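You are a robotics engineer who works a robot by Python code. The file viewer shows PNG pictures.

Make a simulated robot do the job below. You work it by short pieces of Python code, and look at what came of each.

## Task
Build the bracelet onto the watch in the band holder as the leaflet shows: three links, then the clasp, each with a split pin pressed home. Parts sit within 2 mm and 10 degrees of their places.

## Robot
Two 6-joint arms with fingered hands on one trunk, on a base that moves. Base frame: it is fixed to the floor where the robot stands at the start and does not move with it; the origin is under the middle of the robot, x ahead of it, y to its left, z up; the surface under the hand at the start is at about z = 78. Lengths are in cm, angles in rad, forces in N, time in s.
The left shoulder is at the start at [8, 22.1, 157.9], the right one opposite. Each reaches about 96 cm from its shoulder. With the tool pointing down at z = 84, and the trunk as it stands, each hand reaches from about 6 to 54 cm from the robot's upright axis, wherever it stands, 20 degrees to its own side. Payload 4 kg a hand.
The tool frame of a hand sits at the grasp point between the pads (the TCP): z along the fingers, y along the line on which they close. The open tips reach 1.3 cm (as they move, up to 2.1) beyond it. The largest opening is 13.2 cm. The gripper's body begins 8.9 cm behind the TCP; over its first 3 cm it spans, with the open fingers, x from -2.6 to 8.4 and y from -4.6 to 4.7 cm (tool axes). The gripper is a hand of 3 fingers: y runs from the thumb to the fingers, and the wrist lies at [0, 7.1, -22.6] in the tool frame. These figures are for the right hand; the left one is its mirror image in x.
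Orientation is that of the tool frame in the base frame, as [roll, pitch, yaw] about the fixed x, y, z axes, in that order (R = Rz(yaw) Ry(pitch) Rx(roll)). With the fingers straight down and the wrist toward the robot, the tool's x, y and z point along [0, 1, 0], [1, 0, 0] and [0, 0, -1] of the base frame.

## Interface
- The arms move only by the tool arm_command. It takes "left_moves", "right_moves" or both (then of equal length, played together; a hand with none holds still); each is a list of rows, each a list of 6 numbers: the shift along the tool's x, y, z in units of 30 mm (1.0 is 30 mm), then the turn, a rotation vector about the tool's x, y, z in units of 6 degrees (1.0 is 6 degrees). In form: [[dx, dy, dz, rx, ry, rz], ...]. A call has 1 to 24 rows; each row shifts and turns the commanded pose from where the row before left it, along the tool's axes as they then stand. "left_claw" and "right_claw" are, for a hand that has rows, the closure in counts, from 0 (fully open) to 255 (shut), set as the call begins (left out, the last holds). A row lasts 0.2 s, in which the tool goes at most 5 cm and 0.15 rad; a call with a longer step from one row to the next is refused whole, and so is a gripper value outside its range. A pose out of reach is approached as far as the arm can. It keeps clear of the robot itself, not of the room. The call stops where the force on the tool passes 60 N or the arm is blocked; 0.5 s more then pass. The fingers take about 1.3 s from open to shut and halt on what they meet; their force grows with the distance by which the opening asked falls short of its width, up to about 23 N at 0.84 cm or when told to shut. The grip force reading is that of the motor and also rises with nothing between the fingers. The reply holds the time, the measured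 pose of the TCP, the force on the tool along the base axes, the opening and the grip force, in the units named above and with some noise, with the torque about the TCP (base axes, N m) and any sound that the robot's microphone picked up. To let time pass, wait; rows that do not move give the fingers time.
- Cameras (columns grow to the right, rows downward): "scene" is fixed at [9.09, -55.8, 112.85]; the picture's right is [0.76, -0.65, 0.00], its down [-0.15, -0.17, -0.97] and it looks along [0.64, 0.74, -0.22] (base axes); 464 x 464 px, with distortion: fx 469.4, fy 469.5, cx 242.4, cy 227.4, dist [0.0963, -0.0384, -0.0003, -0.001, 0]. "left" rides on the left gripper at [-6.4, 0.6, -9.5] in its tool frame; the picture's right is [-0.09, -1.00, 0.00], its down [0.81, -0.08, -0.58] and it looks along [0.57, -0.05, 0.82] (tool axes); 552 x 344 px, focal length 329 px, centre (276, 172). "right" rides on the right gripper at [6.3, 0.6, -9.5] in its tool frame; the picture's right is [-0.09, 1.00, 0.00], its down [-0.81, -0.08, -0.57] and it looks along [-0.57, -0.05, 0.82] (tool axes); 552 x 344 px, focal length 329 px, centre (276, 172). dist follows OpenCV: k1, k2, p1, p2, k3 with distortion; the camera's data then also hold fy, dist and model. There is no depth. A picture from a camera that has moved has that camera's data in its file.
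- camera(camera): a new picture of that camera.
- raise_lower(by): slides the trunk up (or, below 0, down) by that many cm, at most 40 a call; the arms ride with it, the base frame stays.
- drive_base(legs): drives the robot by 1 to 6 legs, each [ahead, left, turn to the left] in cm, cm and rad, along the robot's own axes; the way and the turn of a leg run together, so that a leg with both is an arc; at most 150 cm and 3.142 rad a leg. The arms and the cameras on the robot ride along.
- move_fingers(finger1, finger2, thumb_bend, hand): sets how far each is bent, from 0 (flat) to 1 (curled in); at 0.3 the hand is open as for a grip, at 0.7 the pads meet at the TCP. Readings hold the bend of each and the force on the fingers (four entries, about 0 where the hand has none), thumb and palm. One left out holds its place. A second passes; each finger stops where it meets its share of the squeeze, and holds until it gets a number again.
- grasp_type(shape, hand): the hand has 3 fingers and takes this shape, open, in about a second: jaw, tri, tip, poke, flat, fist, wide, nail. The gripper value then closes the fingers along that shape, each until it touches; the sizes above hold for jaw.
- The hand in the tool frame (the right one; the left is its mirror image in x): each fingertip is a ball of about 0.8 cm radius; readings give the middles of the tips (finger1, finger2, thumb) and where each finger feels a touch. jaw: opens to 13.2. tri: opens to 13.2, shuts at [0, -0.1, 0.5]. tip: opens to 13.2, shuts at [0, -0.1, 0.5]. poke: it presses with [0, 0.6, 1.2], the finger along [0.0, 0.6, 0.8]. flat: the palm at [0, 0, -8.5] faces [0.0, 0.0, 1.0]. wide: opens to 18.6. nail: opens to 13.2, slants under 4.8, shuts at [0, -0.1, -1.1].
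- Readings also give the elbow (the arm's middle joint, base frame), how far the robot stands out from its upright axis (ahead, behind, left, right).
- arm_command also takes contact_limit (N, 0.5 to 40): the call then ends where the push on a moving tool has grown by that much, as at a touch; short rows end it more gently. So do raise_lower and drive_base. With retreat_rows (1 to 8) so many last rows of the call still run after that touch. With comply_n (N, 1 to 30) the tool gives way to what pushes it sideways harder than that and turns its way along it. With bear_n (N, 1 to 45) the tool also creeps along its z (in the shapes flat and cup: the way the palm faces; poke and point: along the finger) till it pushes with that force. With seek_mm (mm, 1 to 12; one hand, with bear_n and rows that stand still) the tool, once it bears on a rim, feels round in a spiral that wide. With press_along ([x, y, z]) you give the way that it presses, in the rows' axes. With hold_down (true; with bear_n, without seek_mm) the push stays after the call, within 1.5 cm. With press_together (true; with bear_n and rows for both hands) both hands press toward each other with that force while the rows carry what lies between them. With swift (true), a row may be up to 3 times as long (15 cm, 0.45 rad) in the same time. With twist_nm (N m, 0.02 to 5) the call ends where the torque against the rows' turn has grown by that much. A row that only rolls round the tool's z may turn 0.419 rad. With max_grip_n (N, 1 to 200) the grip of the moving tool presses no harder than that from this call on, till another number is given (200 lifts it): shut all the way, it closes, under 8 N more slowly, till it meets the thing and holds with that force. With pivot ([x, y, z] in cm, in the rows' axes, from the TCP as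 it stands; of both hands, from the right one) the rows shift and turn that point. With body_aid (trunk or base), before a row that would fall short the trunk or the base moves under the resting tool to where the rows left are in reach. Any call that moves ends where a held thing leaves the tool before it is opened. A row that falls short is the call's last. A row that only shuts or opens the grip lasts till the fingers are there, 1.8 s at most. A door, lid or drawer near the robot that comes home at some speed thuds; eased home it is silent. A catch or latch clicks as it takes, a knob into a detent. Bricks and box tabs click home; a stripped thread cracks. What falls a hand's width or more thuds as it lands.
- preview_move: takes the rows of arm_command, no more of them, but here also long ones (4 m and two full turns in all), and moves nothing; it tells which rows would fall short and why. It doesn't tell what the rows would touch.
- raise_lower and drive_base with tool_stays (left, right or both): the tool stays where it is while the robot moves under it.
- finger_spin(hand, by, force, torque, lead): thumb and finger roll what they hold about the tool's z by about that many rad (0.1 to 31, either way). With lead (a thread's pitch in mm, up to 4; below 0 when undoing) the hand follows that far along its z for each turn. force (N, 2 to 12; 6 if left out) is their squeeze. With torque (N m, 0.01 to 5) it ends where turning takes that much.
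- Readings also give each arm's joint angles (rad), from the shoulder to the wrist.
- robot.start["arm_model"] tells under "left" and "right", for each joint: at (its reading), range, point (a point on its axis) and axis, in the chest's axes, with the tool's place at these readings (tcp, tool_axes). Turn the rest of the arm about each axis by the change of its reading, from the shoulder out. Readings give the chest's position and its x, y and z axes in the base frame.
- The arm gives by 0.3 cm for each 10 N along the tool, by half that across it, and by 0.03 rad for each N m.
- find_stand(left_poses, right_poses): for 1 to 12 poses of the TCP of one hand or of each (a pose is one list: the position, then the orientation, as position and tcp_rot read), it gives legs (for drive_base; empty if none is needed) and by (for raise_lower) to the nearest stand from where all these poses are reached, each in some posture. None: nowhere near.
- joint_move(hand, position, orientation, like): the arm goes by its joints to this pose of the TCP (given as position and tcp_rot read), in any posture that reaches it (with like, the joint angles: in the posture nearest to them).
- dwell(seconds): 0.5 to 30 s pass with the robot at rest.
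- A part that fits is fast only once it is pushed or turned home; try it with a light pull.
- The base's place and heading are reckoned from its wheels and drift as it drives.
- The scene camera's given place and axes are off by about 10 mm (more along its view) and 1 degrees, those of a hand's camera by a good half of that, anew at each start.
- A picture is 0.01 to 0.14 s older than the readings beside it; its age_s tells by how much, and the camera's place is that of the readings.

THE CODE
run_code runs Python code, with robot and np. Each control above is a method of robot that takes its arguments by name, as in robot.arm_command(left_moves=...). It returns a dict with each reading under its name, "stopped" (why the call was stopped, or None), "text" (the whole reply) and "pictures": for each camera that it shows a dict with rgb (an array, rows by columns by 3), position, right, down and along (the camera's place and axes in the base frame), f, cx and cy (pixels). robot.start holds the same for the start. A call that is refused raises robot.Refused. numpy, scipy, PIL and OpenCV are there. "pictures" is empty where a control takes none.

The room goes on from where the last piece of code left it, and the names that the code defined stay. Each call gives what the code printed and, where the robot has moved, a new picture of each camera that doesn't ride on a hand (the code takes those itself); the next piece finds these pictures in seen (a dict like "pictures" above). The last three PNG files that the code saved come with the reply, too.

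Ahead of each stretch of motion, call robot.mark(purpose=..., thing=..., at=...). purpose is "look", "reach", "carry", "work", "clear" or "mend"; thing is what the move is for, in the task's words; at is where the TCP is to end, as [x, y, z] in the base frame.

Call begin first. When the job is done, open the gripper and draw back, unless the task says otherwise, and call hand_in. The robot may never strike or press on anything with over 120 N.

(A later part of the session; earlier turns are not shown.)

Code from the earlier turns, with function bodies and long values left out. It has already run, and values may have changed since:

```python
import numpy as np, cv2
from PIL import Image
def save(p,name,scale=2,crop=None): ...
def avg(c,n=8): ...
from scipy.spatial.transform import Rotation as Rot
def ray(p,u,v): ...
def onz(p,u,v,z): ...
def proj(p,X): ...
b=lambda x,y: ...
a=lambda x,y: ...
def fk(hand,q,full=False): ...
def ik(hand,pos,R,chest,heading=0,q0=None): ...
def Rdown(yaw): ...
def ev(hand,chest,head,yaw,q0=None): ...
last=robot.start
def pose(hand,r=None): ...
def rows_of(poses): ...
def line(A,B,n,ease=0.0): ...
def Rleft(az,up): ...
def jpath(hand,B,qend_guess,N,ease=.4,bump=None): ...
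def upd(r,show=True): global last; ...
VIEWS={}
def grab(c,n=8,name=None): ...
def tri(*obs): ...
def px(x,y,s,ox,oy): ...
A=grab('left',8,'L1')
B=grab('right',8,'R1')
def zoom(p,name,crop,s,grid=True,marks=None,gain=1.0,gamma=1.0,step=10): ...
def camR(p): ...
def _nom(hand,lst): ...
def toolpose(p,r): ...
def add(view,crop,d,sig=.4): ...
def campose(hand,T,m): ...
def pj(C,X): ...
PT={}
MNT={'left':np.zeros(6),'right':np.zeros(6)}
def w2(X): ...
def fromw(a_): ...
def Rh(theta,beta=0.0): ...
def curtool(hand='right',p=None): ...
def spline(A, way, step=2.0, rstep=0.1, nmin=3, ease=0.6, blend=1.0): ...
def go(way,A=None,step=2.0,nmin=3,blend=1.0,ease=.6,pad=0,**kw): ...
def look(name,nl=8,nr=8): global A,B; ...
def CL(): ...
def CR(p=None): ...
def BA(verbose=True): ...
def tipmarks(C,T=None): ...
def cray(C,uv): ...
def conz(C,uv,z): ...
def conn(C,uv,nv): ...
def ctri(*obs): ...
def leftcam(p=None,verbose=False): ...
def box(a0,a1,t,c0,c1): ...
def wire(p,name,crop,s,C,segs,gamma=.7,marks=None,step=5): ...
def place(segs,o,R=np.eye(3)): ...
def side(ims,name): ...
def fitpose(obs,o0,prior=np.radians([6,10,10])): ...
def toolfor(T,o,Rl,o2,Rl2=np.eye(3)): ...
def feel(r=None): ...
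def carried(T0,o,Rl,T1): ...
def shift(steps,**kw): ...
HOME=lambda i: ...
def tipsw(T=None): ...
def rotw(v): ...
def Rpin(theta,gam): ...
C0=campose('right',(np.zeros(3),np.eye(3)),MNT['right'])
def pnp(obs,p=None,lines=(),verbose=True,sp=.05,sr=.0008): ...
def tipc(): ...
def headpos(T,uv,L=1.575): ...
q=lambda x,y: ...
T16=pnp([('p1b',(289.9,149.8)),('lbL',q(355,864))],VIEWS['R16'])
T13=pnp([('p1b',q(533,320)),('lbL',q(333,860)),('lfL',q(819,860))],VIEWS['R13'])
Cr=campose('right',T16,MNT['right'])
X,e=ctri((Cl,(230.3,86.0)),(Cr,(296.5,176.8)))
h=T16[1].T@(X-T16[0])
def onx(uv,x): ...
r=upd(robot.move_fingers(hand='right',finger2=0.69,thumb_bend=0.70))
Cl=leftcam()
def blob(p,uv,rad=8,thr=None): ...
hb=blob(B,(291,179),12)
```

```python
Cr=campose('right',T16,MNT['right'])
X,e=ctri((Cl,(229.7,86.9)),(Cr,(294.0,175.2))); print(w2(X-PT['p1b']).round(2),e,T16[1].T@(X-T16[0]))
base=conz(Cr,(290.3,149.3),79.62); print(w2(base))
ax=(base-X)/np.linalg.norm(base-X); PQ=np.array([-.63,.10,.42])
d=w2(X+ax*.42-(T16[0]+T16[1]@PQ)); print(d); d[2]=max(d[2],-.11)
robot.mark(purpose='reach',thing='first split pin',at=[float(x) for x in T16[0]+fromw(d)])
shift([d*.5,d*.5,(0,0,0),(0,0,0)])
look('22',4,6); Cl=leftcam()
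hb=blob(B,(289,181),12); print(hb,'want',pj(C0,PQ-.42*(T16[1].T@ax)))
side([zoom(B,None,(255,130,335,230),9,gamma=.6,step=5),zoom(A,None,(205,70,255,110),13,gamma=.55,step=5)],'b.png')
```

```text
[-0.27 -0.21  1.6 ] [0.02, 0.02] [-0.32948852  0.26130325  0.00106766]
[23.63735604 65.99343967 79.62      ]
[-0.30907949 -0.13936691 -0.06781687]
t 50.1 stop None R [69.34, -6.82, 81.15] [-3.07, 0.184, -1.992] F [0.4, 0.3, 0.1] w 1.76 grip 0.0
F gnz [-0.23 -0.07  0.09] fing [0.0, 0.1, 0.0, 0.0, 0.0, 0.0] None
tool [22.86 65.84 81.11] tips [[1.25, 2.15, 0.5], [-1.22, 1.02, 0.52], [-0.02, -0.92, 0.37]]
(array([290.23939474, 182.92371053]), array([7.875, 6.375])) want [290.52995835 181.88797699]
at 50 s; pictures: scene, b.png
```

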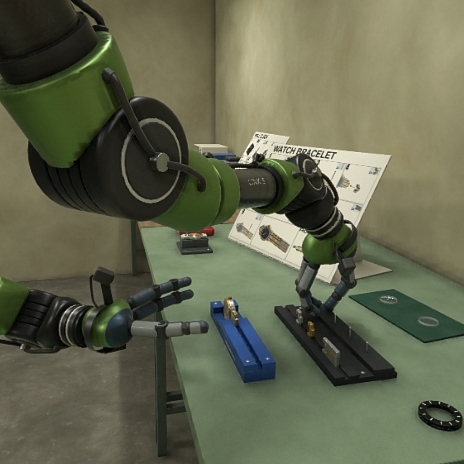

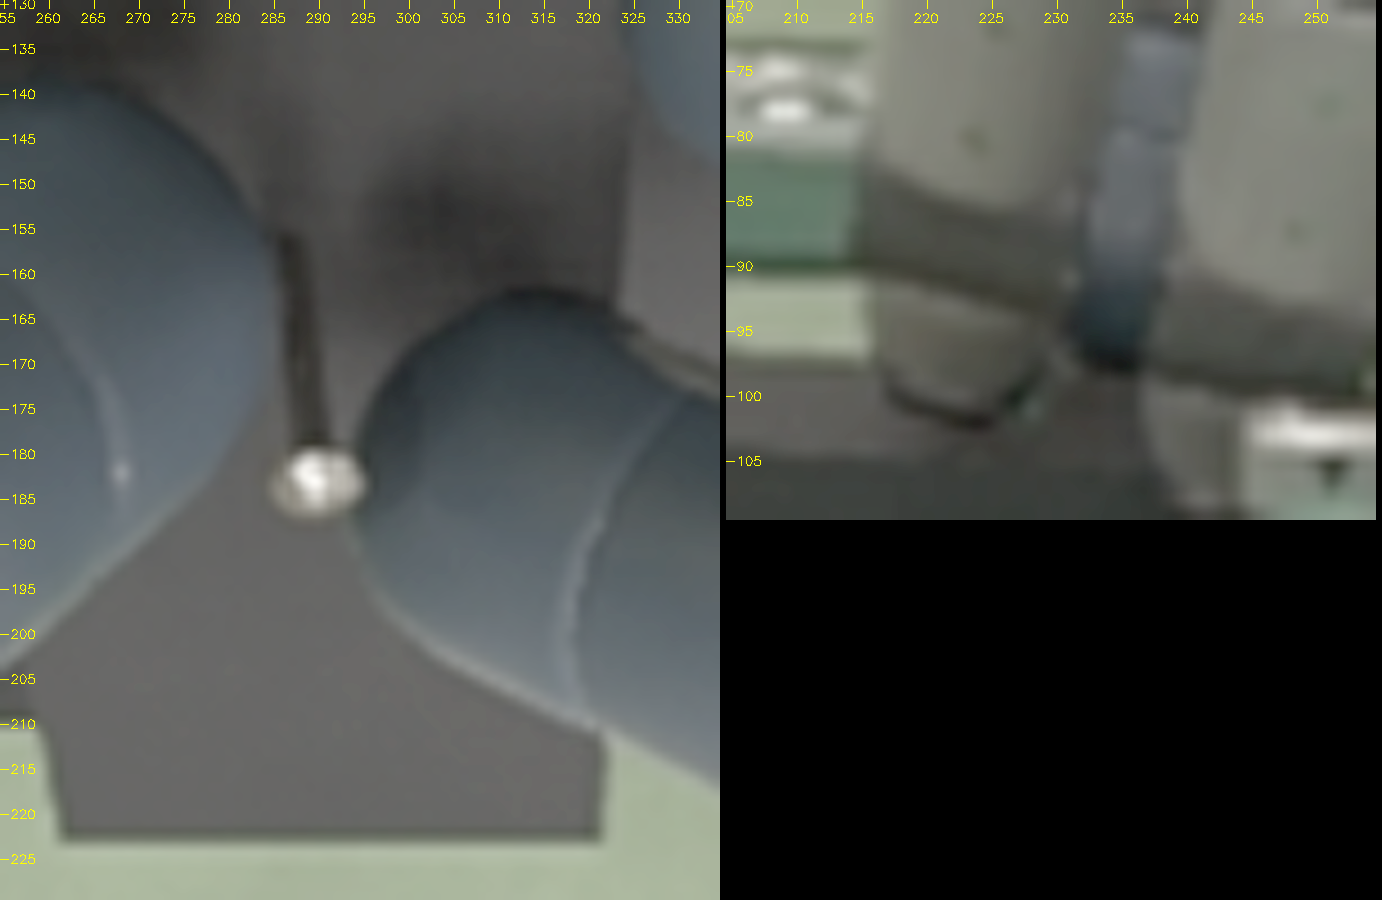

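```python
T=pnp([('lbL',(261.1,222.8)),('lfL',(321.4,222.7)),(base,(287.0,157.4)),(X,(290.0,183.3))])
def offs(T,head,axw,f2=(-1.2,.8,.5),th=(0,-.69,.36)):
    f2=np.array(f2);th=np.array(th); h=T[1].T@(head-T[0]); a_=T[1].T@axw; l=(th-f2)/np.linalg.norm(th-f2); m=np.cross(a_,l); m/=np.linalg.norm(m)
    if m[0]<0: m=-m
    c=f2+(th-f2)*.91/1.92
    print('head',h.round(2),'lateral',round((h-c)@m,3),'along line',round((h+a_*((c-h)@a_)-c)@l,3),'below head',round((c-h)@a_,3),'tilt to line',round(np.degrees(np.arcsin(a_@l)),1))
offs(T,X,ax); print(tipsw().round(2))
```

```text
pnp shift [-0.102  0.07  -0.048] res px [ 0.4  0.3  0.4  0.2 -0.5 -0.2 -0.2 -0.4]
head [-0.66  0.09 -0.04] lateral -0.024 along line 0.015 below head 0.475 tilt to line -1.1
[[21.62 63.81 80.2 ]
 [24.05 64.91 80.71]
 [22.84 66.85 80.77]]
at 50 s; pictures: none, as the robot has not moved
```

```python
r=upd(robot.move_fingers(hand='right',finger2=0.702,thumb_bend=0.727)); feel(); print(r['right_bend'])
look('23',4,6); Cl=leftcam()
hb=blob(B,(289,181),12); print(hb)
side([zoom(B,None,(255,130,335,230),9,gamma=.6,step=5),zoom(A,None,(205,70,255,110),13,gamma=.55,step=5)],'b.png')
```

```text
t 51.0 stop None R [69.34, -6.81, 81.15] [-3.07, 0.184, -1.992] F [-0.4, -0.1, -0.3] w 1.52 grip 0.1
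F gnz [ 0.03  0.18 -0.04] fing [0.0, 0.1, 0.1, 0.1, 0.1, 0.1] None
[0.62, 0.7, 0.72]
tool [22.86 65.84 81.11] tips [[1.25, 2.15, 0.5], [-1.21, 0.78, 0.6], [-0.04, -0.64, 0.26]]
(array([290.96631531, 183.3518561 ]), array([8.125, 6.375]))
at 51 s; pictures: scene, b.png
```

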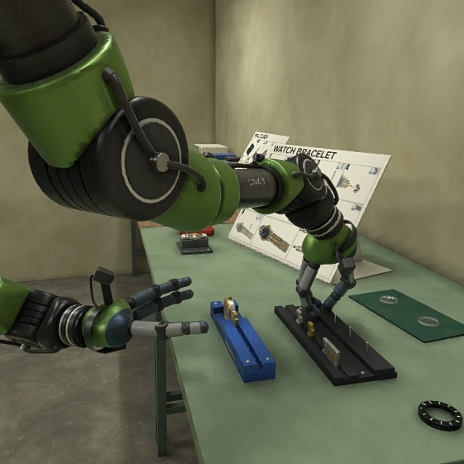

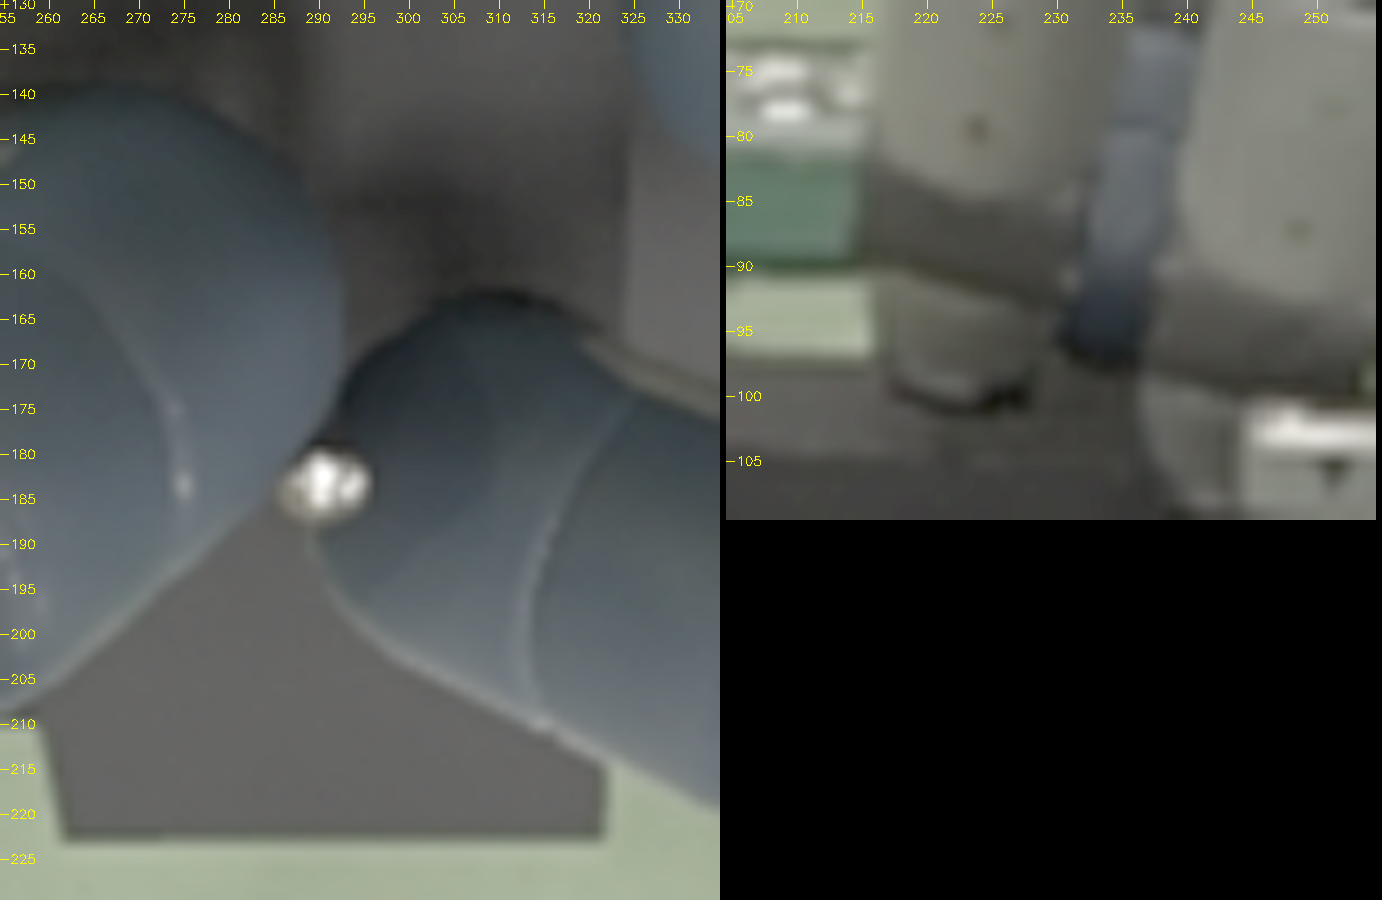

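```python
r=upd(robot.move_fingers(hand='right',thumb_bend=0.739)); feel(); print(r['right_bend'])
look('24',4,6); Cl=leftcam()
hb=blob(B,(289,181),12); print(hb)
side([zoom(B,None,(255,130,335,230),9,gamma=.6,step=5),zoom(A,None,(205,70,255,110),13,gamma=.55,step=5)],'b.png')
```

```text
t 52.4 stop None R [69.34, -6.8, 81.16] [-3.07, 0.184, -1.99] F [0.1, 0.2, 0.0] w 1.39 grip 0.4
F gnz [-0.01  0.03  0.01] fing [0.0, 0.4, 0.0, 0.0, 0.3, 0.1] [None, [-0.82, 0.23, 0.35], [-0.68, -0.07, 0.11]]
[0.62, 0.7, 0.75]
tool [22.87 65.83 81.12] tips [[1.25, 2.15, 0.5], [-1.21, 0.78, 0.6], [0.04, -0.49, 0.18]]
(array([290.19795696, 188.12167553]), array([8.125, 5.75 ]))
at 52 s; pictures: scene, b.png
```

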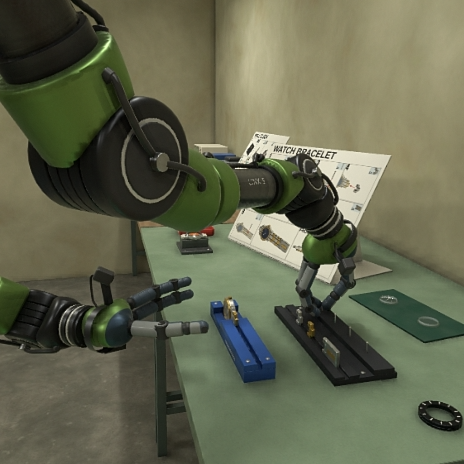

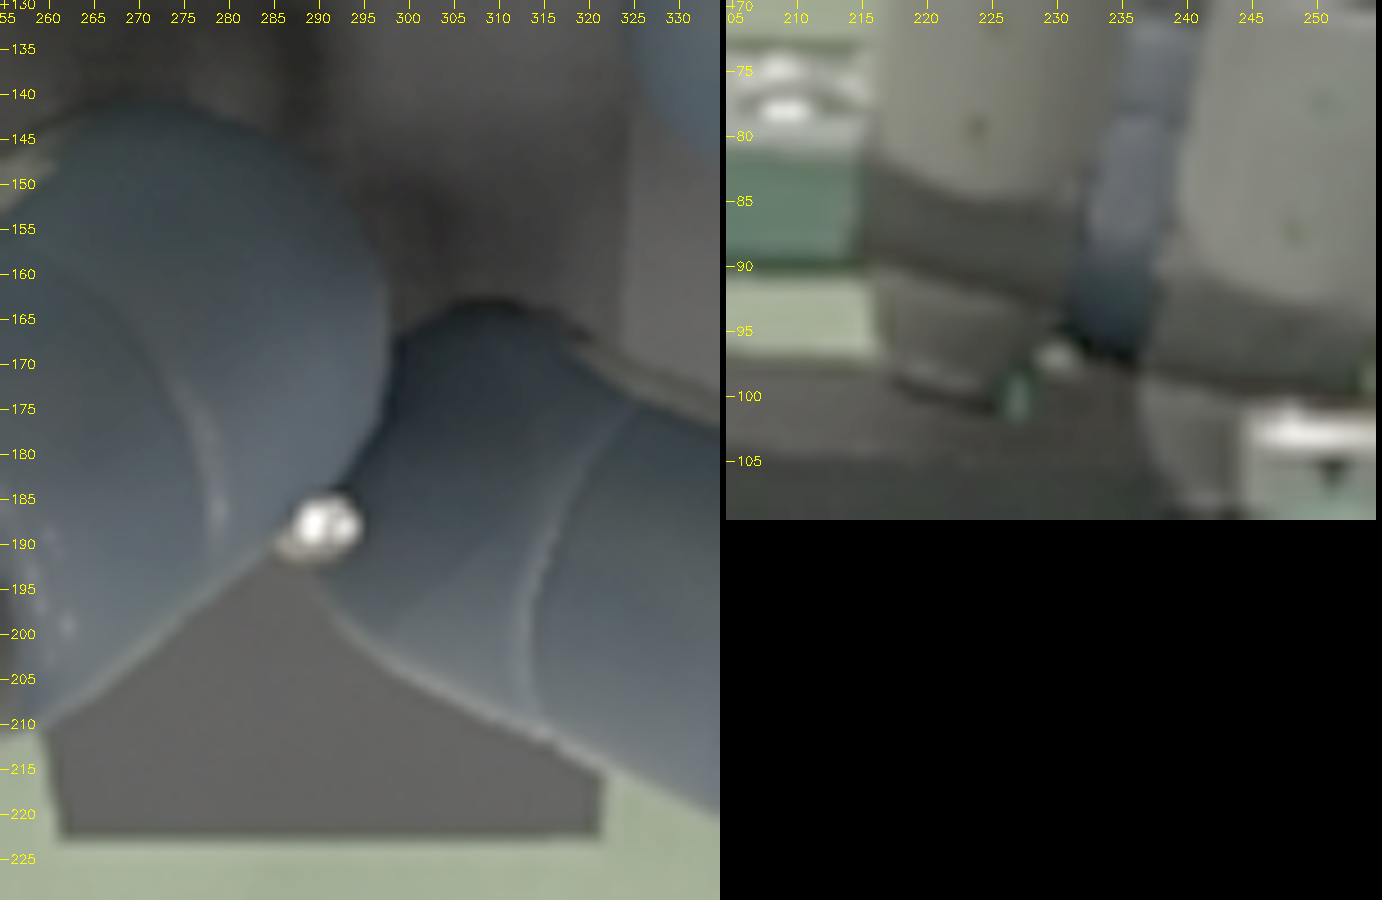

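```python
r=upd(robot.dwell(seconds=2)); feel(); print(r['right_bend'])
look('25',4,6); Cl=leftcam()
hb=blob(B,(289,186),12); print(hb)
side([zoom(B,None,(255,130,335,230),9,gamma=.6,step=5),zoom(A,None,(205,70,255,110),13,gamma=.55,step=5)],'b.png')
```

```text
t 54.4 stop None R [69.34, -6.81, 81.15] [-3.07, 0.184, -1.992] F [-0.3, -0.5, -0.3] w 1.4 grip 0.4
F gnz [0.06 0.05 0.04] fing [0.0, 0.2, 0.0, 0.0, 0.2, 0.1] None
[0.62, 0.7, 0.72]
tool [22.86 65.84 81.11] tips [[1.25, 2.15, 0.5], [-1.21, 0.78, 0.6], [-0.04, -0.52, 0.24]]
(array([289.8958151 , 187.51709519]), array([8.75 , 5.625]))
at 54 s; pictures: scene, b.png
```

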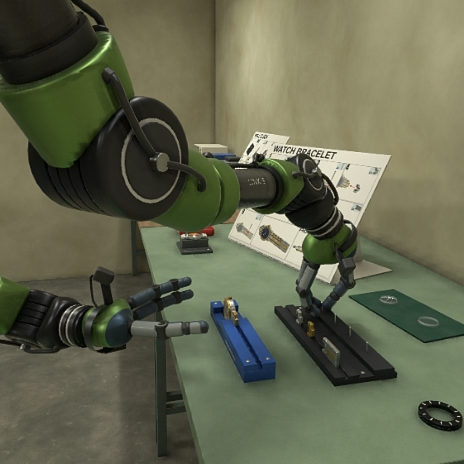

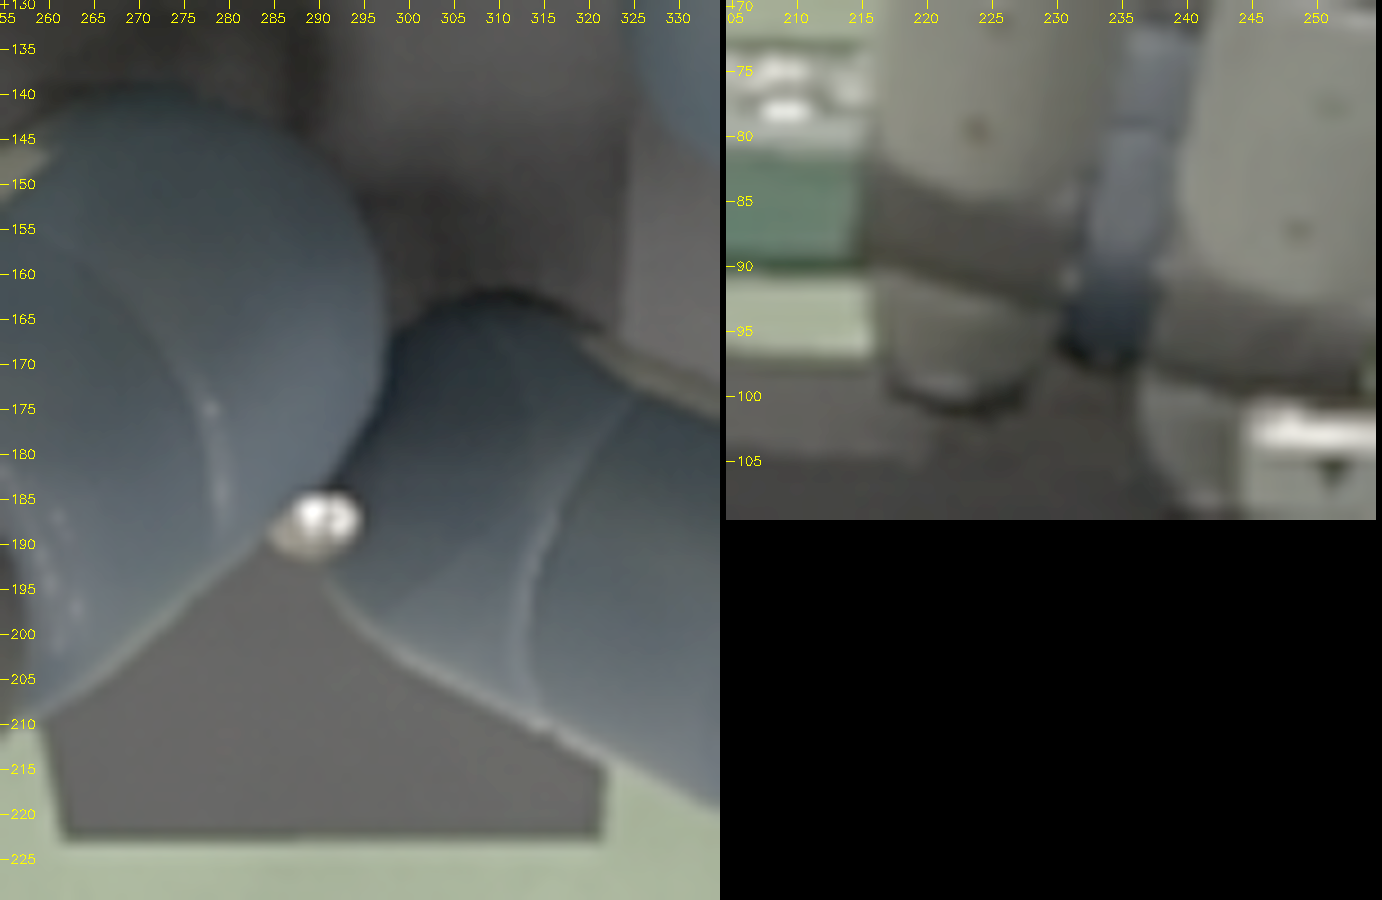

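```python
r=upd(robot.move_fingers(hand='right',finger2=0.672,thumb_bend=0.748)); feel(); print(r['right_bend'])
shift([(0,.12,0),(0,.12,0),(0,0,0)])
look('26',4,6); Cl=leftcam()
hb=blob(B,(295,184),14); print(hb)
side([zoom(B,None,(255,130,335,230),9,gamma=.6,step=5,marks=tipc()),zoom(A,None,(205,70,255,110),13,gamma=.55,step=5)],'b.png')
```

```text
t 55.3 stop None R [69.34, -6.81, 81.15] [-3.07, 0.184, -1.992] F [-0.1, 0.3, 0.4] w 1.23 grip 0.2
F gnz [-0.15  0.04  0.01] fing [0.0, 0.0, 0.0, 0.0, 0.1, 0.0] None
[0.62, 0.67, 0.73]
t 56.1 stop None R [69.64, -6.95, 81.15] [-3.07, 0.184, -1.992] F [0.4, -0.2, -0.3] w 1.23 grip 0.1
F gnz [-0.01  0.45 -0.3 ] fing [0.0, 0.0, 0.1, 0.0, 0.0, 0.0] None
tool [22.89 66.18 81.23] tips [[1.25, 2.15, 0.5], [-1.16, 1.3, 0.6], [-0.06, -0.3, 0.1]]
(array([296.87258646, 184.57892651]), array([6.875, 5.75 ]))
at 56 s; pictures: scene, b.png
```

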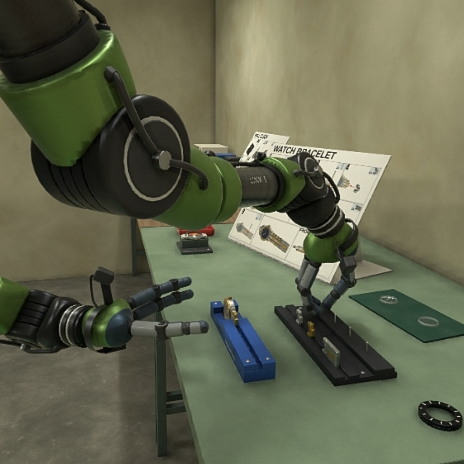

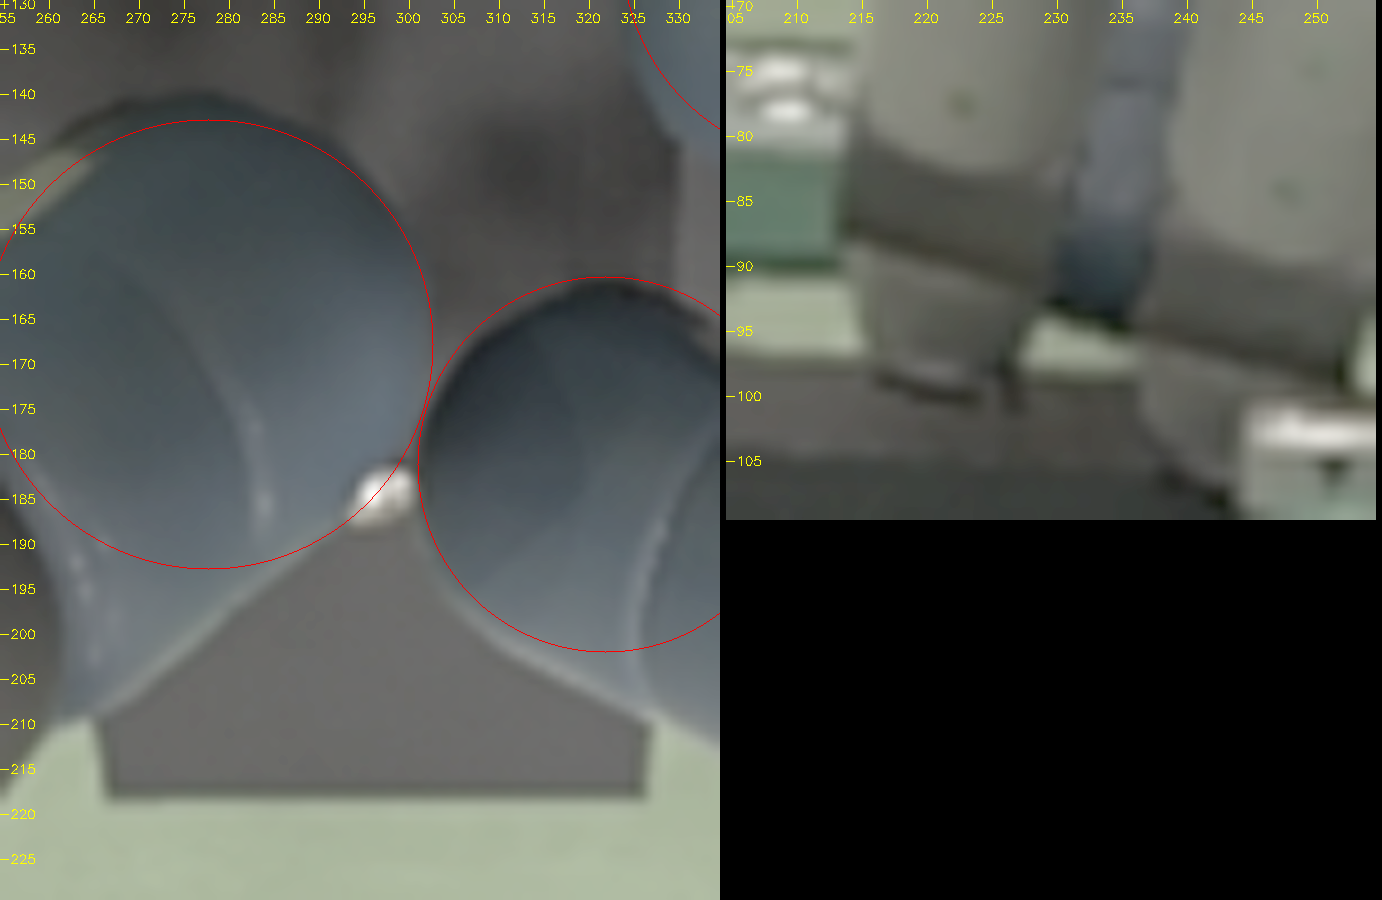

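```python
T=pnp([('lbL',(266.4,218.2)),('lfL',(326.3,218.0))]); print(w2(T[0]))
zoom(B,'a.png',(280,165,315,200),24,gamma=.7,step=5)
for uv in [(295.6,183.8),(295.2,183.3)]:
    h,l=headpos(T,uv,1.6); print(h.round(2),l.round(2), np.linalg.norm(h-[0,-.3,.15]))
print(T[1].T@(PT['p1b']-T[0]), tipsw().round(2))
print(w2(conn(Cl,(226.4,100.3),66.0)),w2(conn(Cl,(226.0,98),66.0)))
zoom(B,'b.png',(200,0,480,110),5,gamma=.7,step=10)
```

```text
pnp shift [ 0.004 -0.034  0.029] res px [-0.2  0.1  0.2 -0. ]
[22.89274857 66.14408158 81.25962319]
[-0.9  0.3  0.2] [ 0.15 -0.17  1.58] 1.0797933236272141
[-0.87  0.28  0.19] [ 0.12 -0.16  1.59] 1.0459144345298035
[-0.46038083  0.23941166  1.73683456] [[21.76 64.05 80.39]
 [24.15 64.88 80.79]
 [22.97 66.45 81.19]]
[23.72515182 66.         79.71136148] [23.76921668 66.         79.95633275]
at 56 s; pictures: a.png, b.png
```

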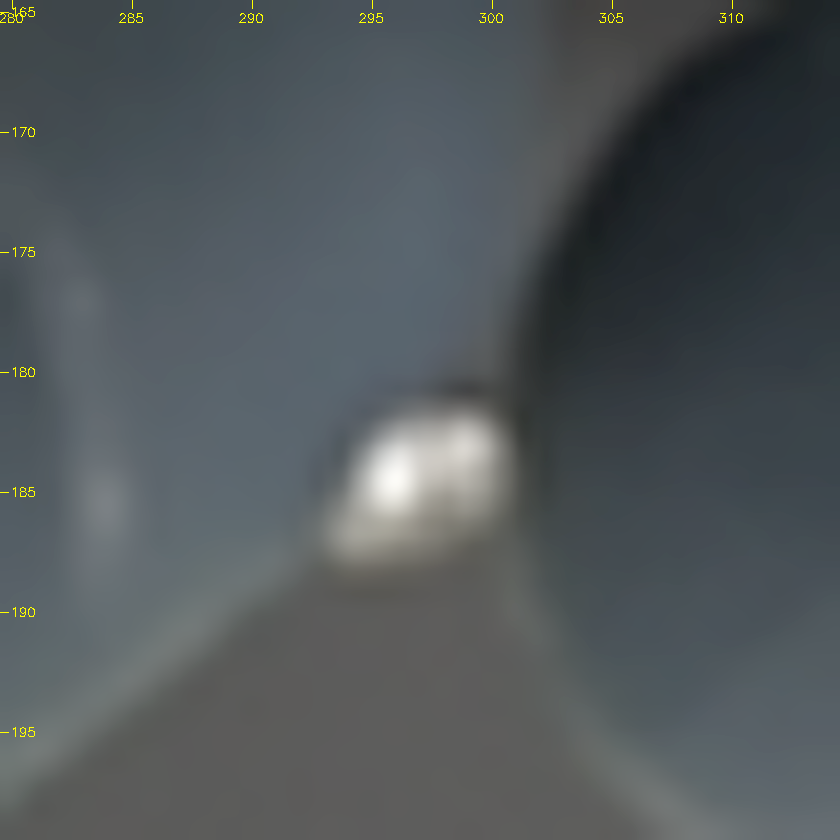

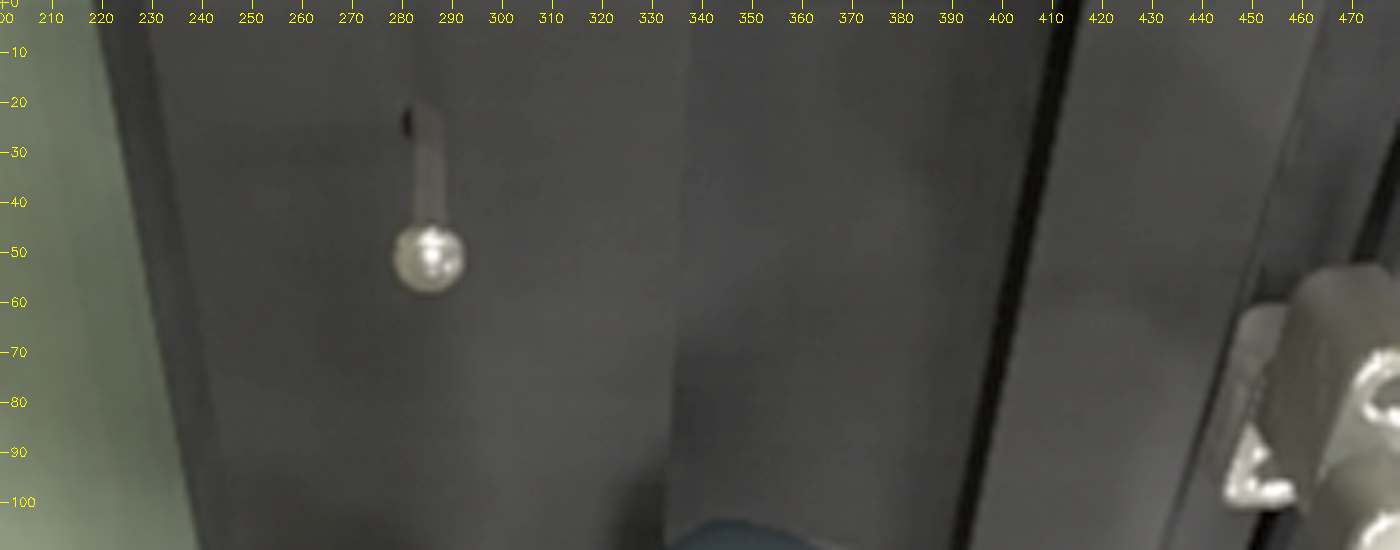

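```python
tq=np.array([0,-.3,.15]); fq=np.array([-1.2,1.15,.5]); PQ=fq+(tq-fq)*.474
def Rfor(d,theta=0):
    d=np.array(d)/np.linalg.norm(d); ax_=np.cross(d,[0,0,1.]); return Rh(theta)@Rot.from_rotvec(ax_/np.linalg.norm(ax_)*np.arccos(d[2])).as_matrix()
DQ=np.array([.235,-.02,.97]); DQ/=np.linalg.norm(DQ); RQ=Rfor(DQ)
upd(robot.move_fingers(hand='right',finger1=0.57,finger2=0.665))
pinch=fromw([23.67+.03,66.0-.04,80.76]); gp=pinch-RQ@PQ
print(tipsw((gp,RQ)).round(2))
robot.mark(purpose='reach',thing='first split pin',at=[float(x) for x in gp])
r=upd(robot.arm_command(right_moves=rows_of(line(T,(gp,RQ),4,.3))+[[0.]*6]*2,contact_limit=2)); feel()
look('27',4,6); Cl=leftcam()
side([zoom(B,None,(255,130,335,230),9,gamma=.6,step=5,marks=[(*pj(C0,PQ-DQ*.45),5)]),zoom(A,None,(205,70,255,110),13,gamma=.55,step=5)],'b.png')
```

```text
t 56.9 stop None R [69.61, -6.94, 81.15] [-3.07, 0.184, -1.992] F [-0.3, -0.8, -0.1] w 2.08 grip 0.1
[[21.97 63.41 80.09]
 [24.32 64.91 80.69]
 [23.09 66.73 80.84]]
t 58.8 stop None R [69.89, -6.95, 80.82] [3.121, 0.237, -2.01] F [0.4, -0.9, 0.7] w 2.21 grip 0.7
F gnz [-0.32 -0.1   0.92] fing [0.0, 0.0, 0.1, 0.0, 0.9, 0.0] [None, None, [0.5, -0.41, 1.21]]
tool [23.03 66.42 80.8 ] tips [[1.24, 3.13, 0.52], [-1.21, 1.51, 0.57], [0.04, -0.43, 0.11]]
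at 59 s; pictures: scene, b.png
```

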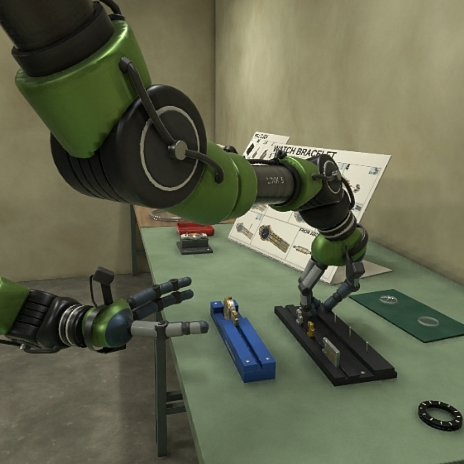

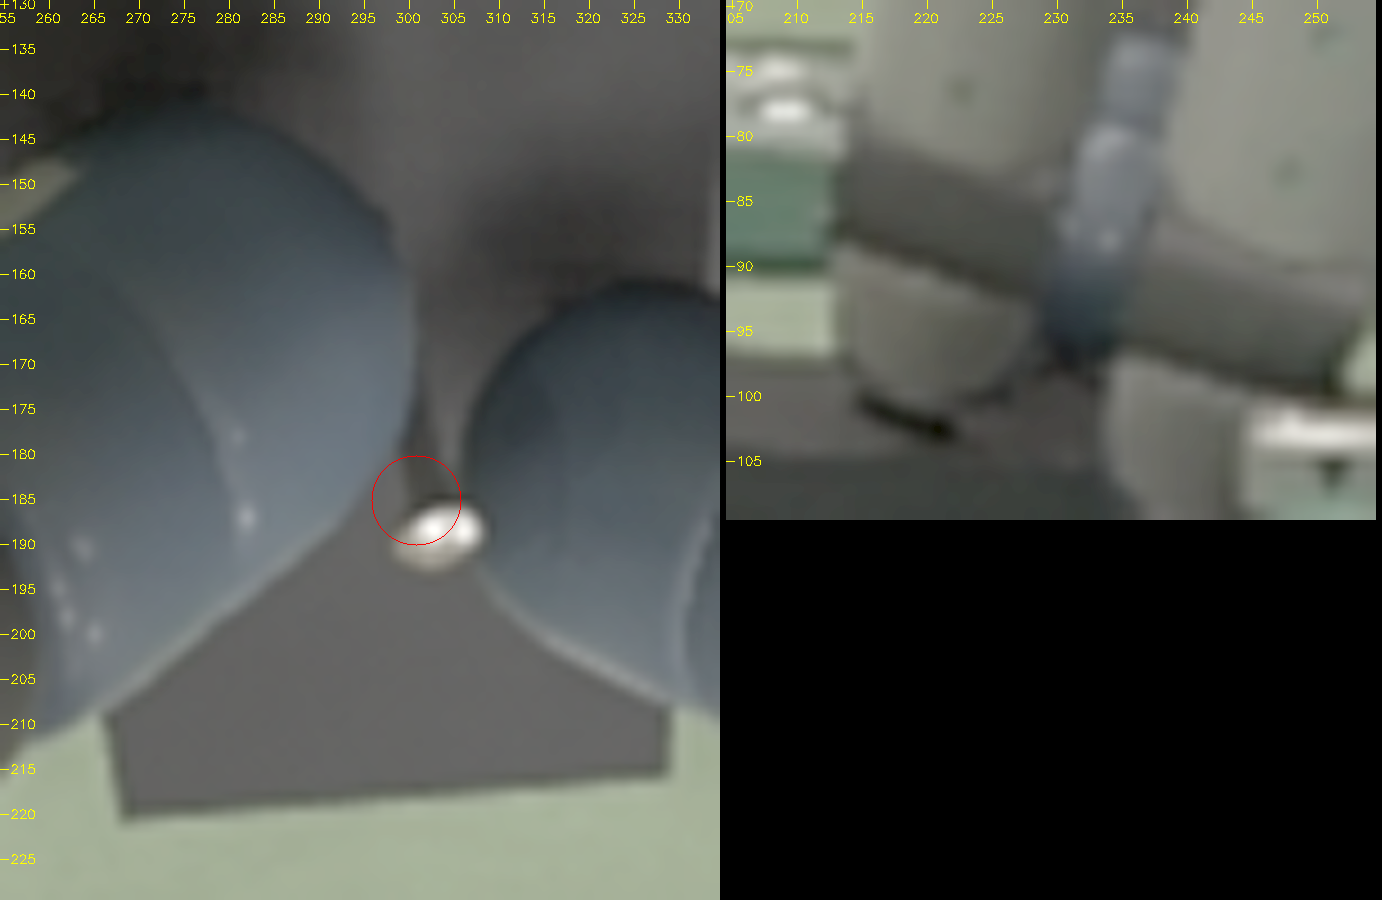

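```python
T=pnp([('lbL',(268.0,220.8)),('lfL',(328.8,215.8))]); print(w2(T[0]))
def headw(T,uv,key='p1b',L=1.6):
    C=campose('right',T,MNT['right']); o,d=cray(C,uv); b_=PT[key]
    t0=(b_-o)@d; h2=np.sum((o+d*t0-b_)**2); X=o+d*(t0-np.sqrt(L*L-h2)); return X,(b_-X)/L
X,ax=headw(T,(303.5,189.2)); print(w2(X-PT['p1b']).round(2))
offs(T,X,ax,fq,(0,-.36,.12)); print(tipsw().round(2), w2(T[0]+T[1]@[.5,-.41,1.21]))
```

```text
pnp shift [-0.006 -0.026  0.013] res px [-0.1 -0.   0.2  0. ]
[23.01894113 66.39080223 80.81210713]
[ 0.16 -0.18  1.58]
head [-0.87  0.56 -0.18] lateral -0.013 along line -0.078 below head 0.566 tilt to line 7.1
[[21.94 63.24 80.08]
 [24.33 64.88 80.57]
 [23.   66.82 80.69]] [22.81507202 66.77313    79.51039177]
at 59 s; pictures: none, as the robot has not moved
```

```python
r=upd(robot.move_fingers(hand='right',finger2=0.688)); feel(); print(r['right_bend'])
look('28',4,6); Cl=leftcam()
hb=blob(B,(301,187),12); print(hb)
X,ax=headw(T,hb[0]+[-.3,.4]); offs(T,X,ax,(-1.2,1.05,.5),(0,-.36,.12))
side([zoom(B,None,(255,130,335,230),9,gamma=.6,step=5,marks=[(*pj(C0,PQ-DQ*.55),5)]),zoom(A,None,(205,70,255,110),13,gamma=.55,step=5)],'b.png')
```

```text
t 60.2 stop None R [69.97, -6.87, 80.93] [3.122, 0.237, -2.009] F [0.3, 0.3, 1.9] w 2.13 grip 1.7
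F gnz [0.01 0.16 1.93] fing [0.0, 0.2, 0.0, 0.0, 2.3, 0.0] [None, None, [0.48, -0.12, 1.07]]
[0.56, 0.69, 0.73]
tool [23.04 66.4  80.96] tips [[1.24, 3.13, 0.52], [-1.1, 1.03, 0.47], [0.02, -0.32, 0.26]]
(array([296.67413396, 188.68064177]), array([9.375, 5.875]))
head [-0.82  0.31 -0.21] lateral -0.056 along line 0.03 below head 0.568 tilt to line -1.3
at 60 s; pictures: scene, b.png
```

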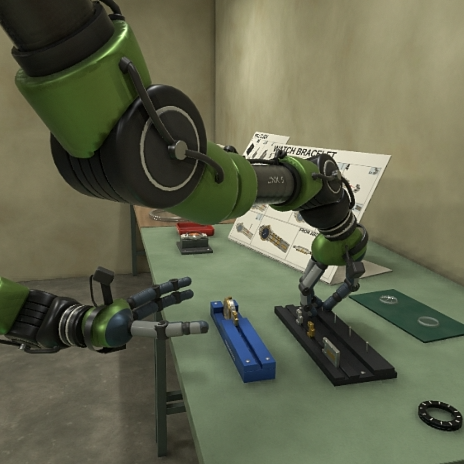

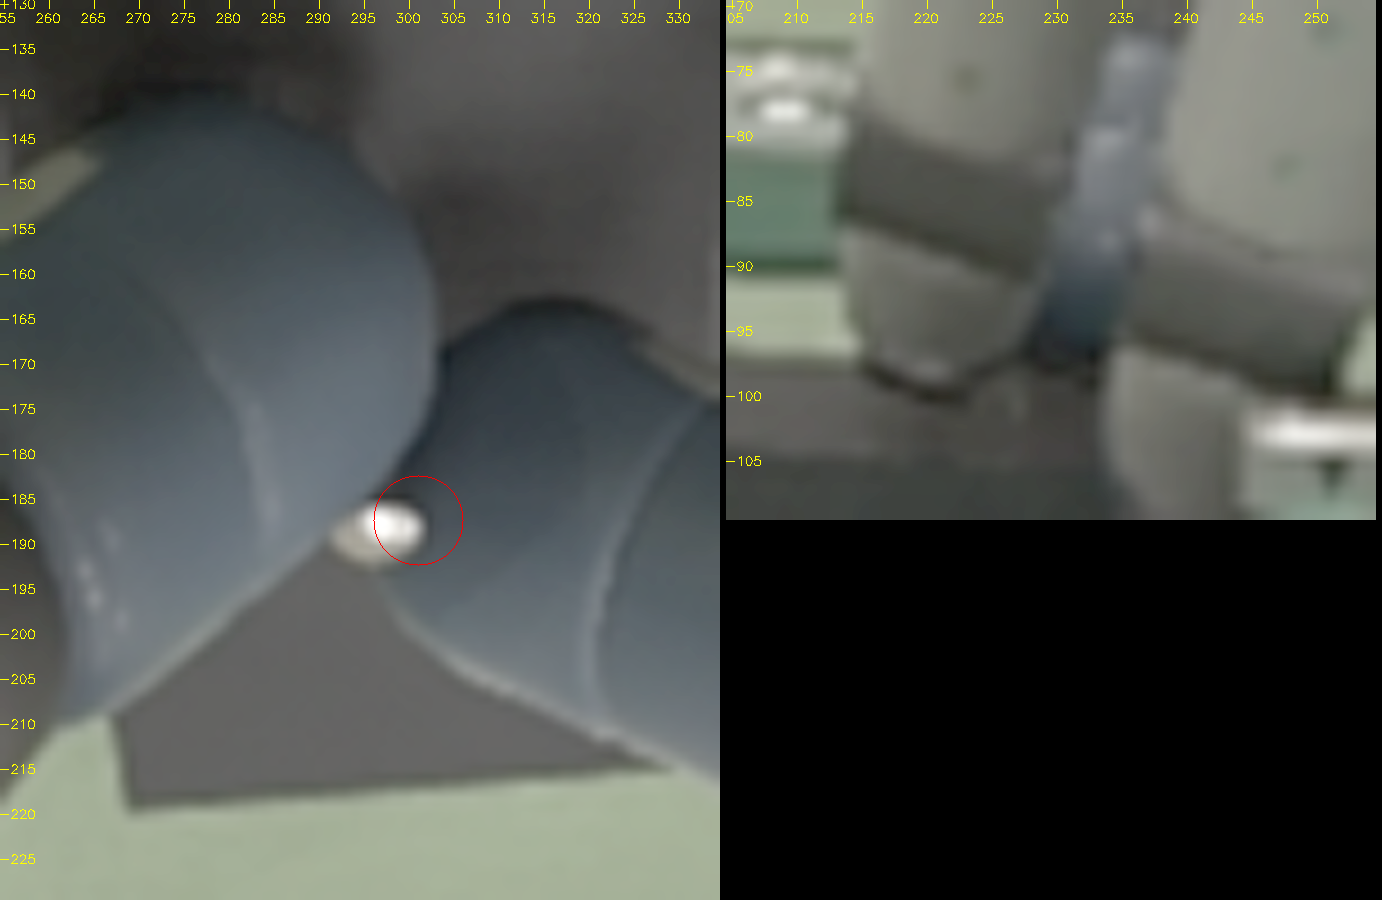

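```python
T=pnp([('lbL',(268.7,219.8)),('lfL',(329.5,214.9))]); X,ax=headw(T,(296.4,189.0)); offs(T,X,ax,(-1.2,1.05,.5),(0,-.28,.22))
r=upd(robot.move_fingers(hand='right',finger2=0.702)); feel(); print(r['right_bend'])
look('29',4,6); Cl=leftcam()
hb=blob(B,(296,188),12); print(hb)
X,ax=headw(T,hb[0]+[-.3,.4]); offs(T,X,ax,(-1.2,.82,.5),(0,-.28,.22))
side([zoom(B,None,(255,130,335,230),9,gamma=.6,step=5),zoom(A,None,(205,70,255,110),13,gamma=.55,step=5)],'b.png')
```

```text
pnp shift [-0.05   0.022 -0.073] res px [-0.1 -0.1 -0.  -0.1]
head [-0.9   0.31 -0.11] lateral -0.125 along line 0.001 below head 0.542 tilt to line 2.9
t 61.7 stop None R [70.05, -6.88, 80.91] [3.122, 0.237, -2.009] F [0.4, -0.8, 3.1] w 1.89 grip 2.2
F gnz [ 0.02 -0.01  1.89] fing [0.0, 1.5, 0.0, 0.0, 3.7, 0.1] [None, [-0.76, 0.57, 0.4], [0.13, 0.14, 1.0]]
[0.56, 0.69, 0.7]
tool [23.06 66.44 80.95] tips [[1.24, 3.13, 0.52], [-1.16, 0.98, 0.48], [0.03, -0.1, 0.22]]
(array([298.6851584, 188.652927 ]), array([7.375, 5.5  ]))
head [-0.91  0.38 -0.1 ] lateral -0.004 along line -0.128 below head 0.54 tilt to line 5.5
at 62 s; pictures: scene, b.png
```

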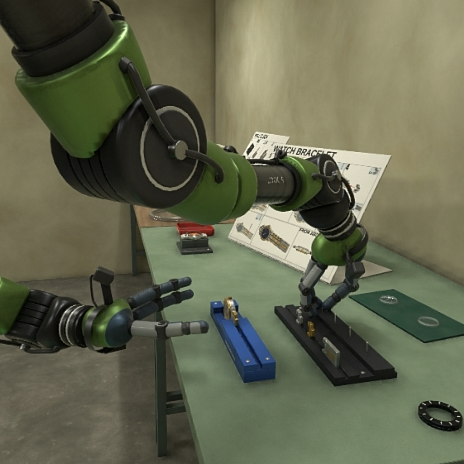

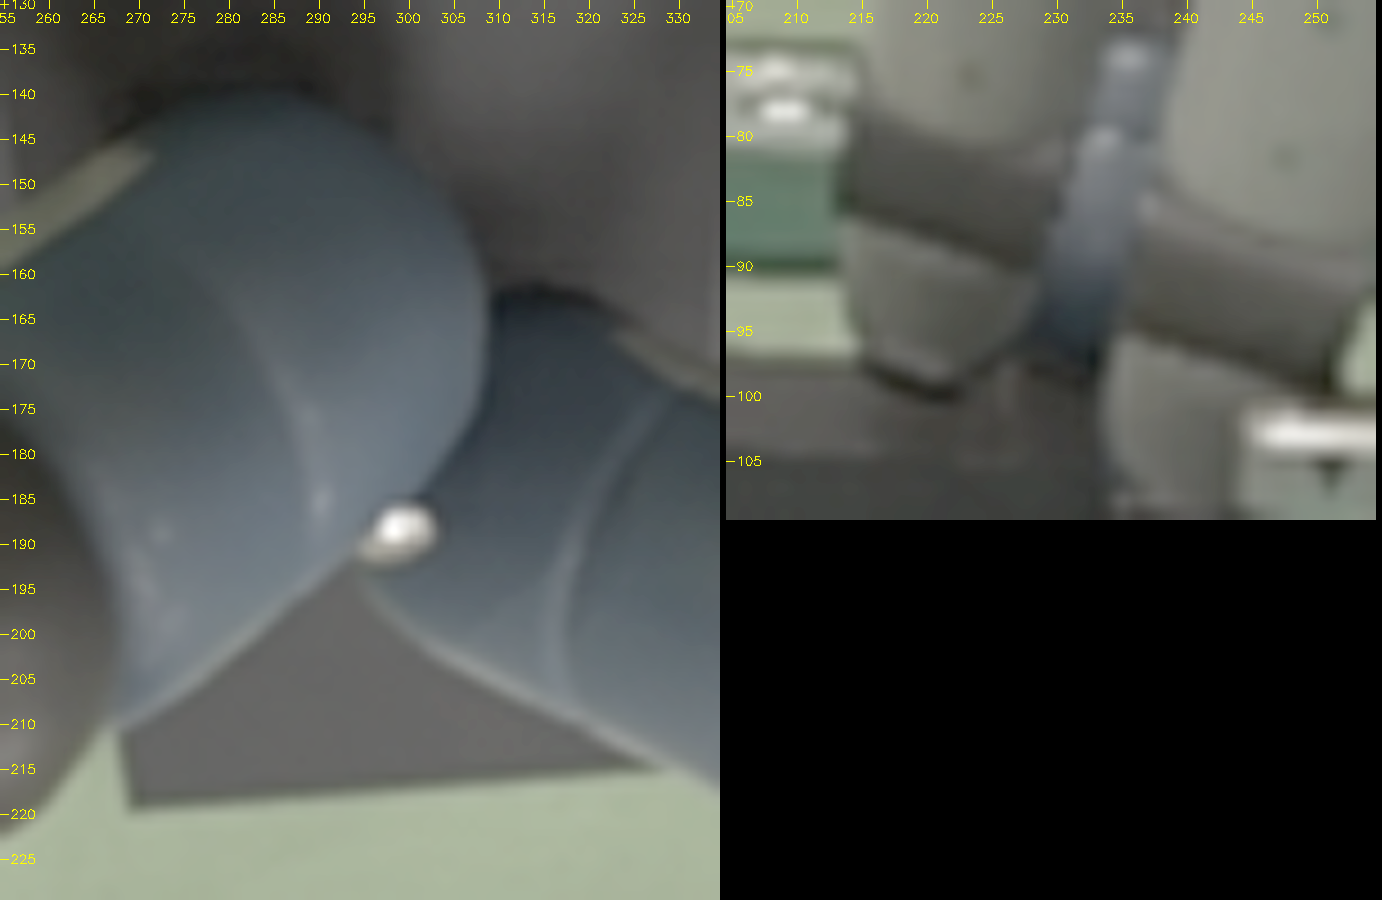

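```python
robot.mark(purpose='carry',thing='first split pin',at=[float(x) for x in fromw([20.5,49.9,84.8])])
shift([(0,0,.1),(0,0,.15),(0,0,.15),(0,0,.05),(0,0,0),(0,0,0)]); print(last['right_bend'])
look('30',4,6); Cl=leftcam()
hb=blob(B,(298,188),12); print(hb)
side([zoom(B,None,(255,120,335,230),8,gamma=.6,step=5),zoom(A,None,(205,70,255,110),13,gamma=.55,step=5)],'b.png')
```

```text
t 63.2 stop None R [69.9, -6.79, 81.35] [3.121, 0.235, -2.01] F [-0.1, -0.2, 0.5] w 2.01 grip 1.0
F gnz [ 0.24 -0.32 -0.42] fing [0.0, 1.2, 0.0, 0.0, 1.1, 0.0] [None, [-0.68, 0.36, 0.41], [-0.74, 0.36, 0.16]]
[0.56, 0.7, 0.76]
tool [23.06 66.29 81.36] tips [[1.24, 3.13, 0.52], [-1.23, 0.86, 0.53], [0.01, -0.14, 0.05]]
(array([296.87560512, 191.26800945]), array([9.  , 5.75]))
at 63 s; pictures: scene, b.png
```

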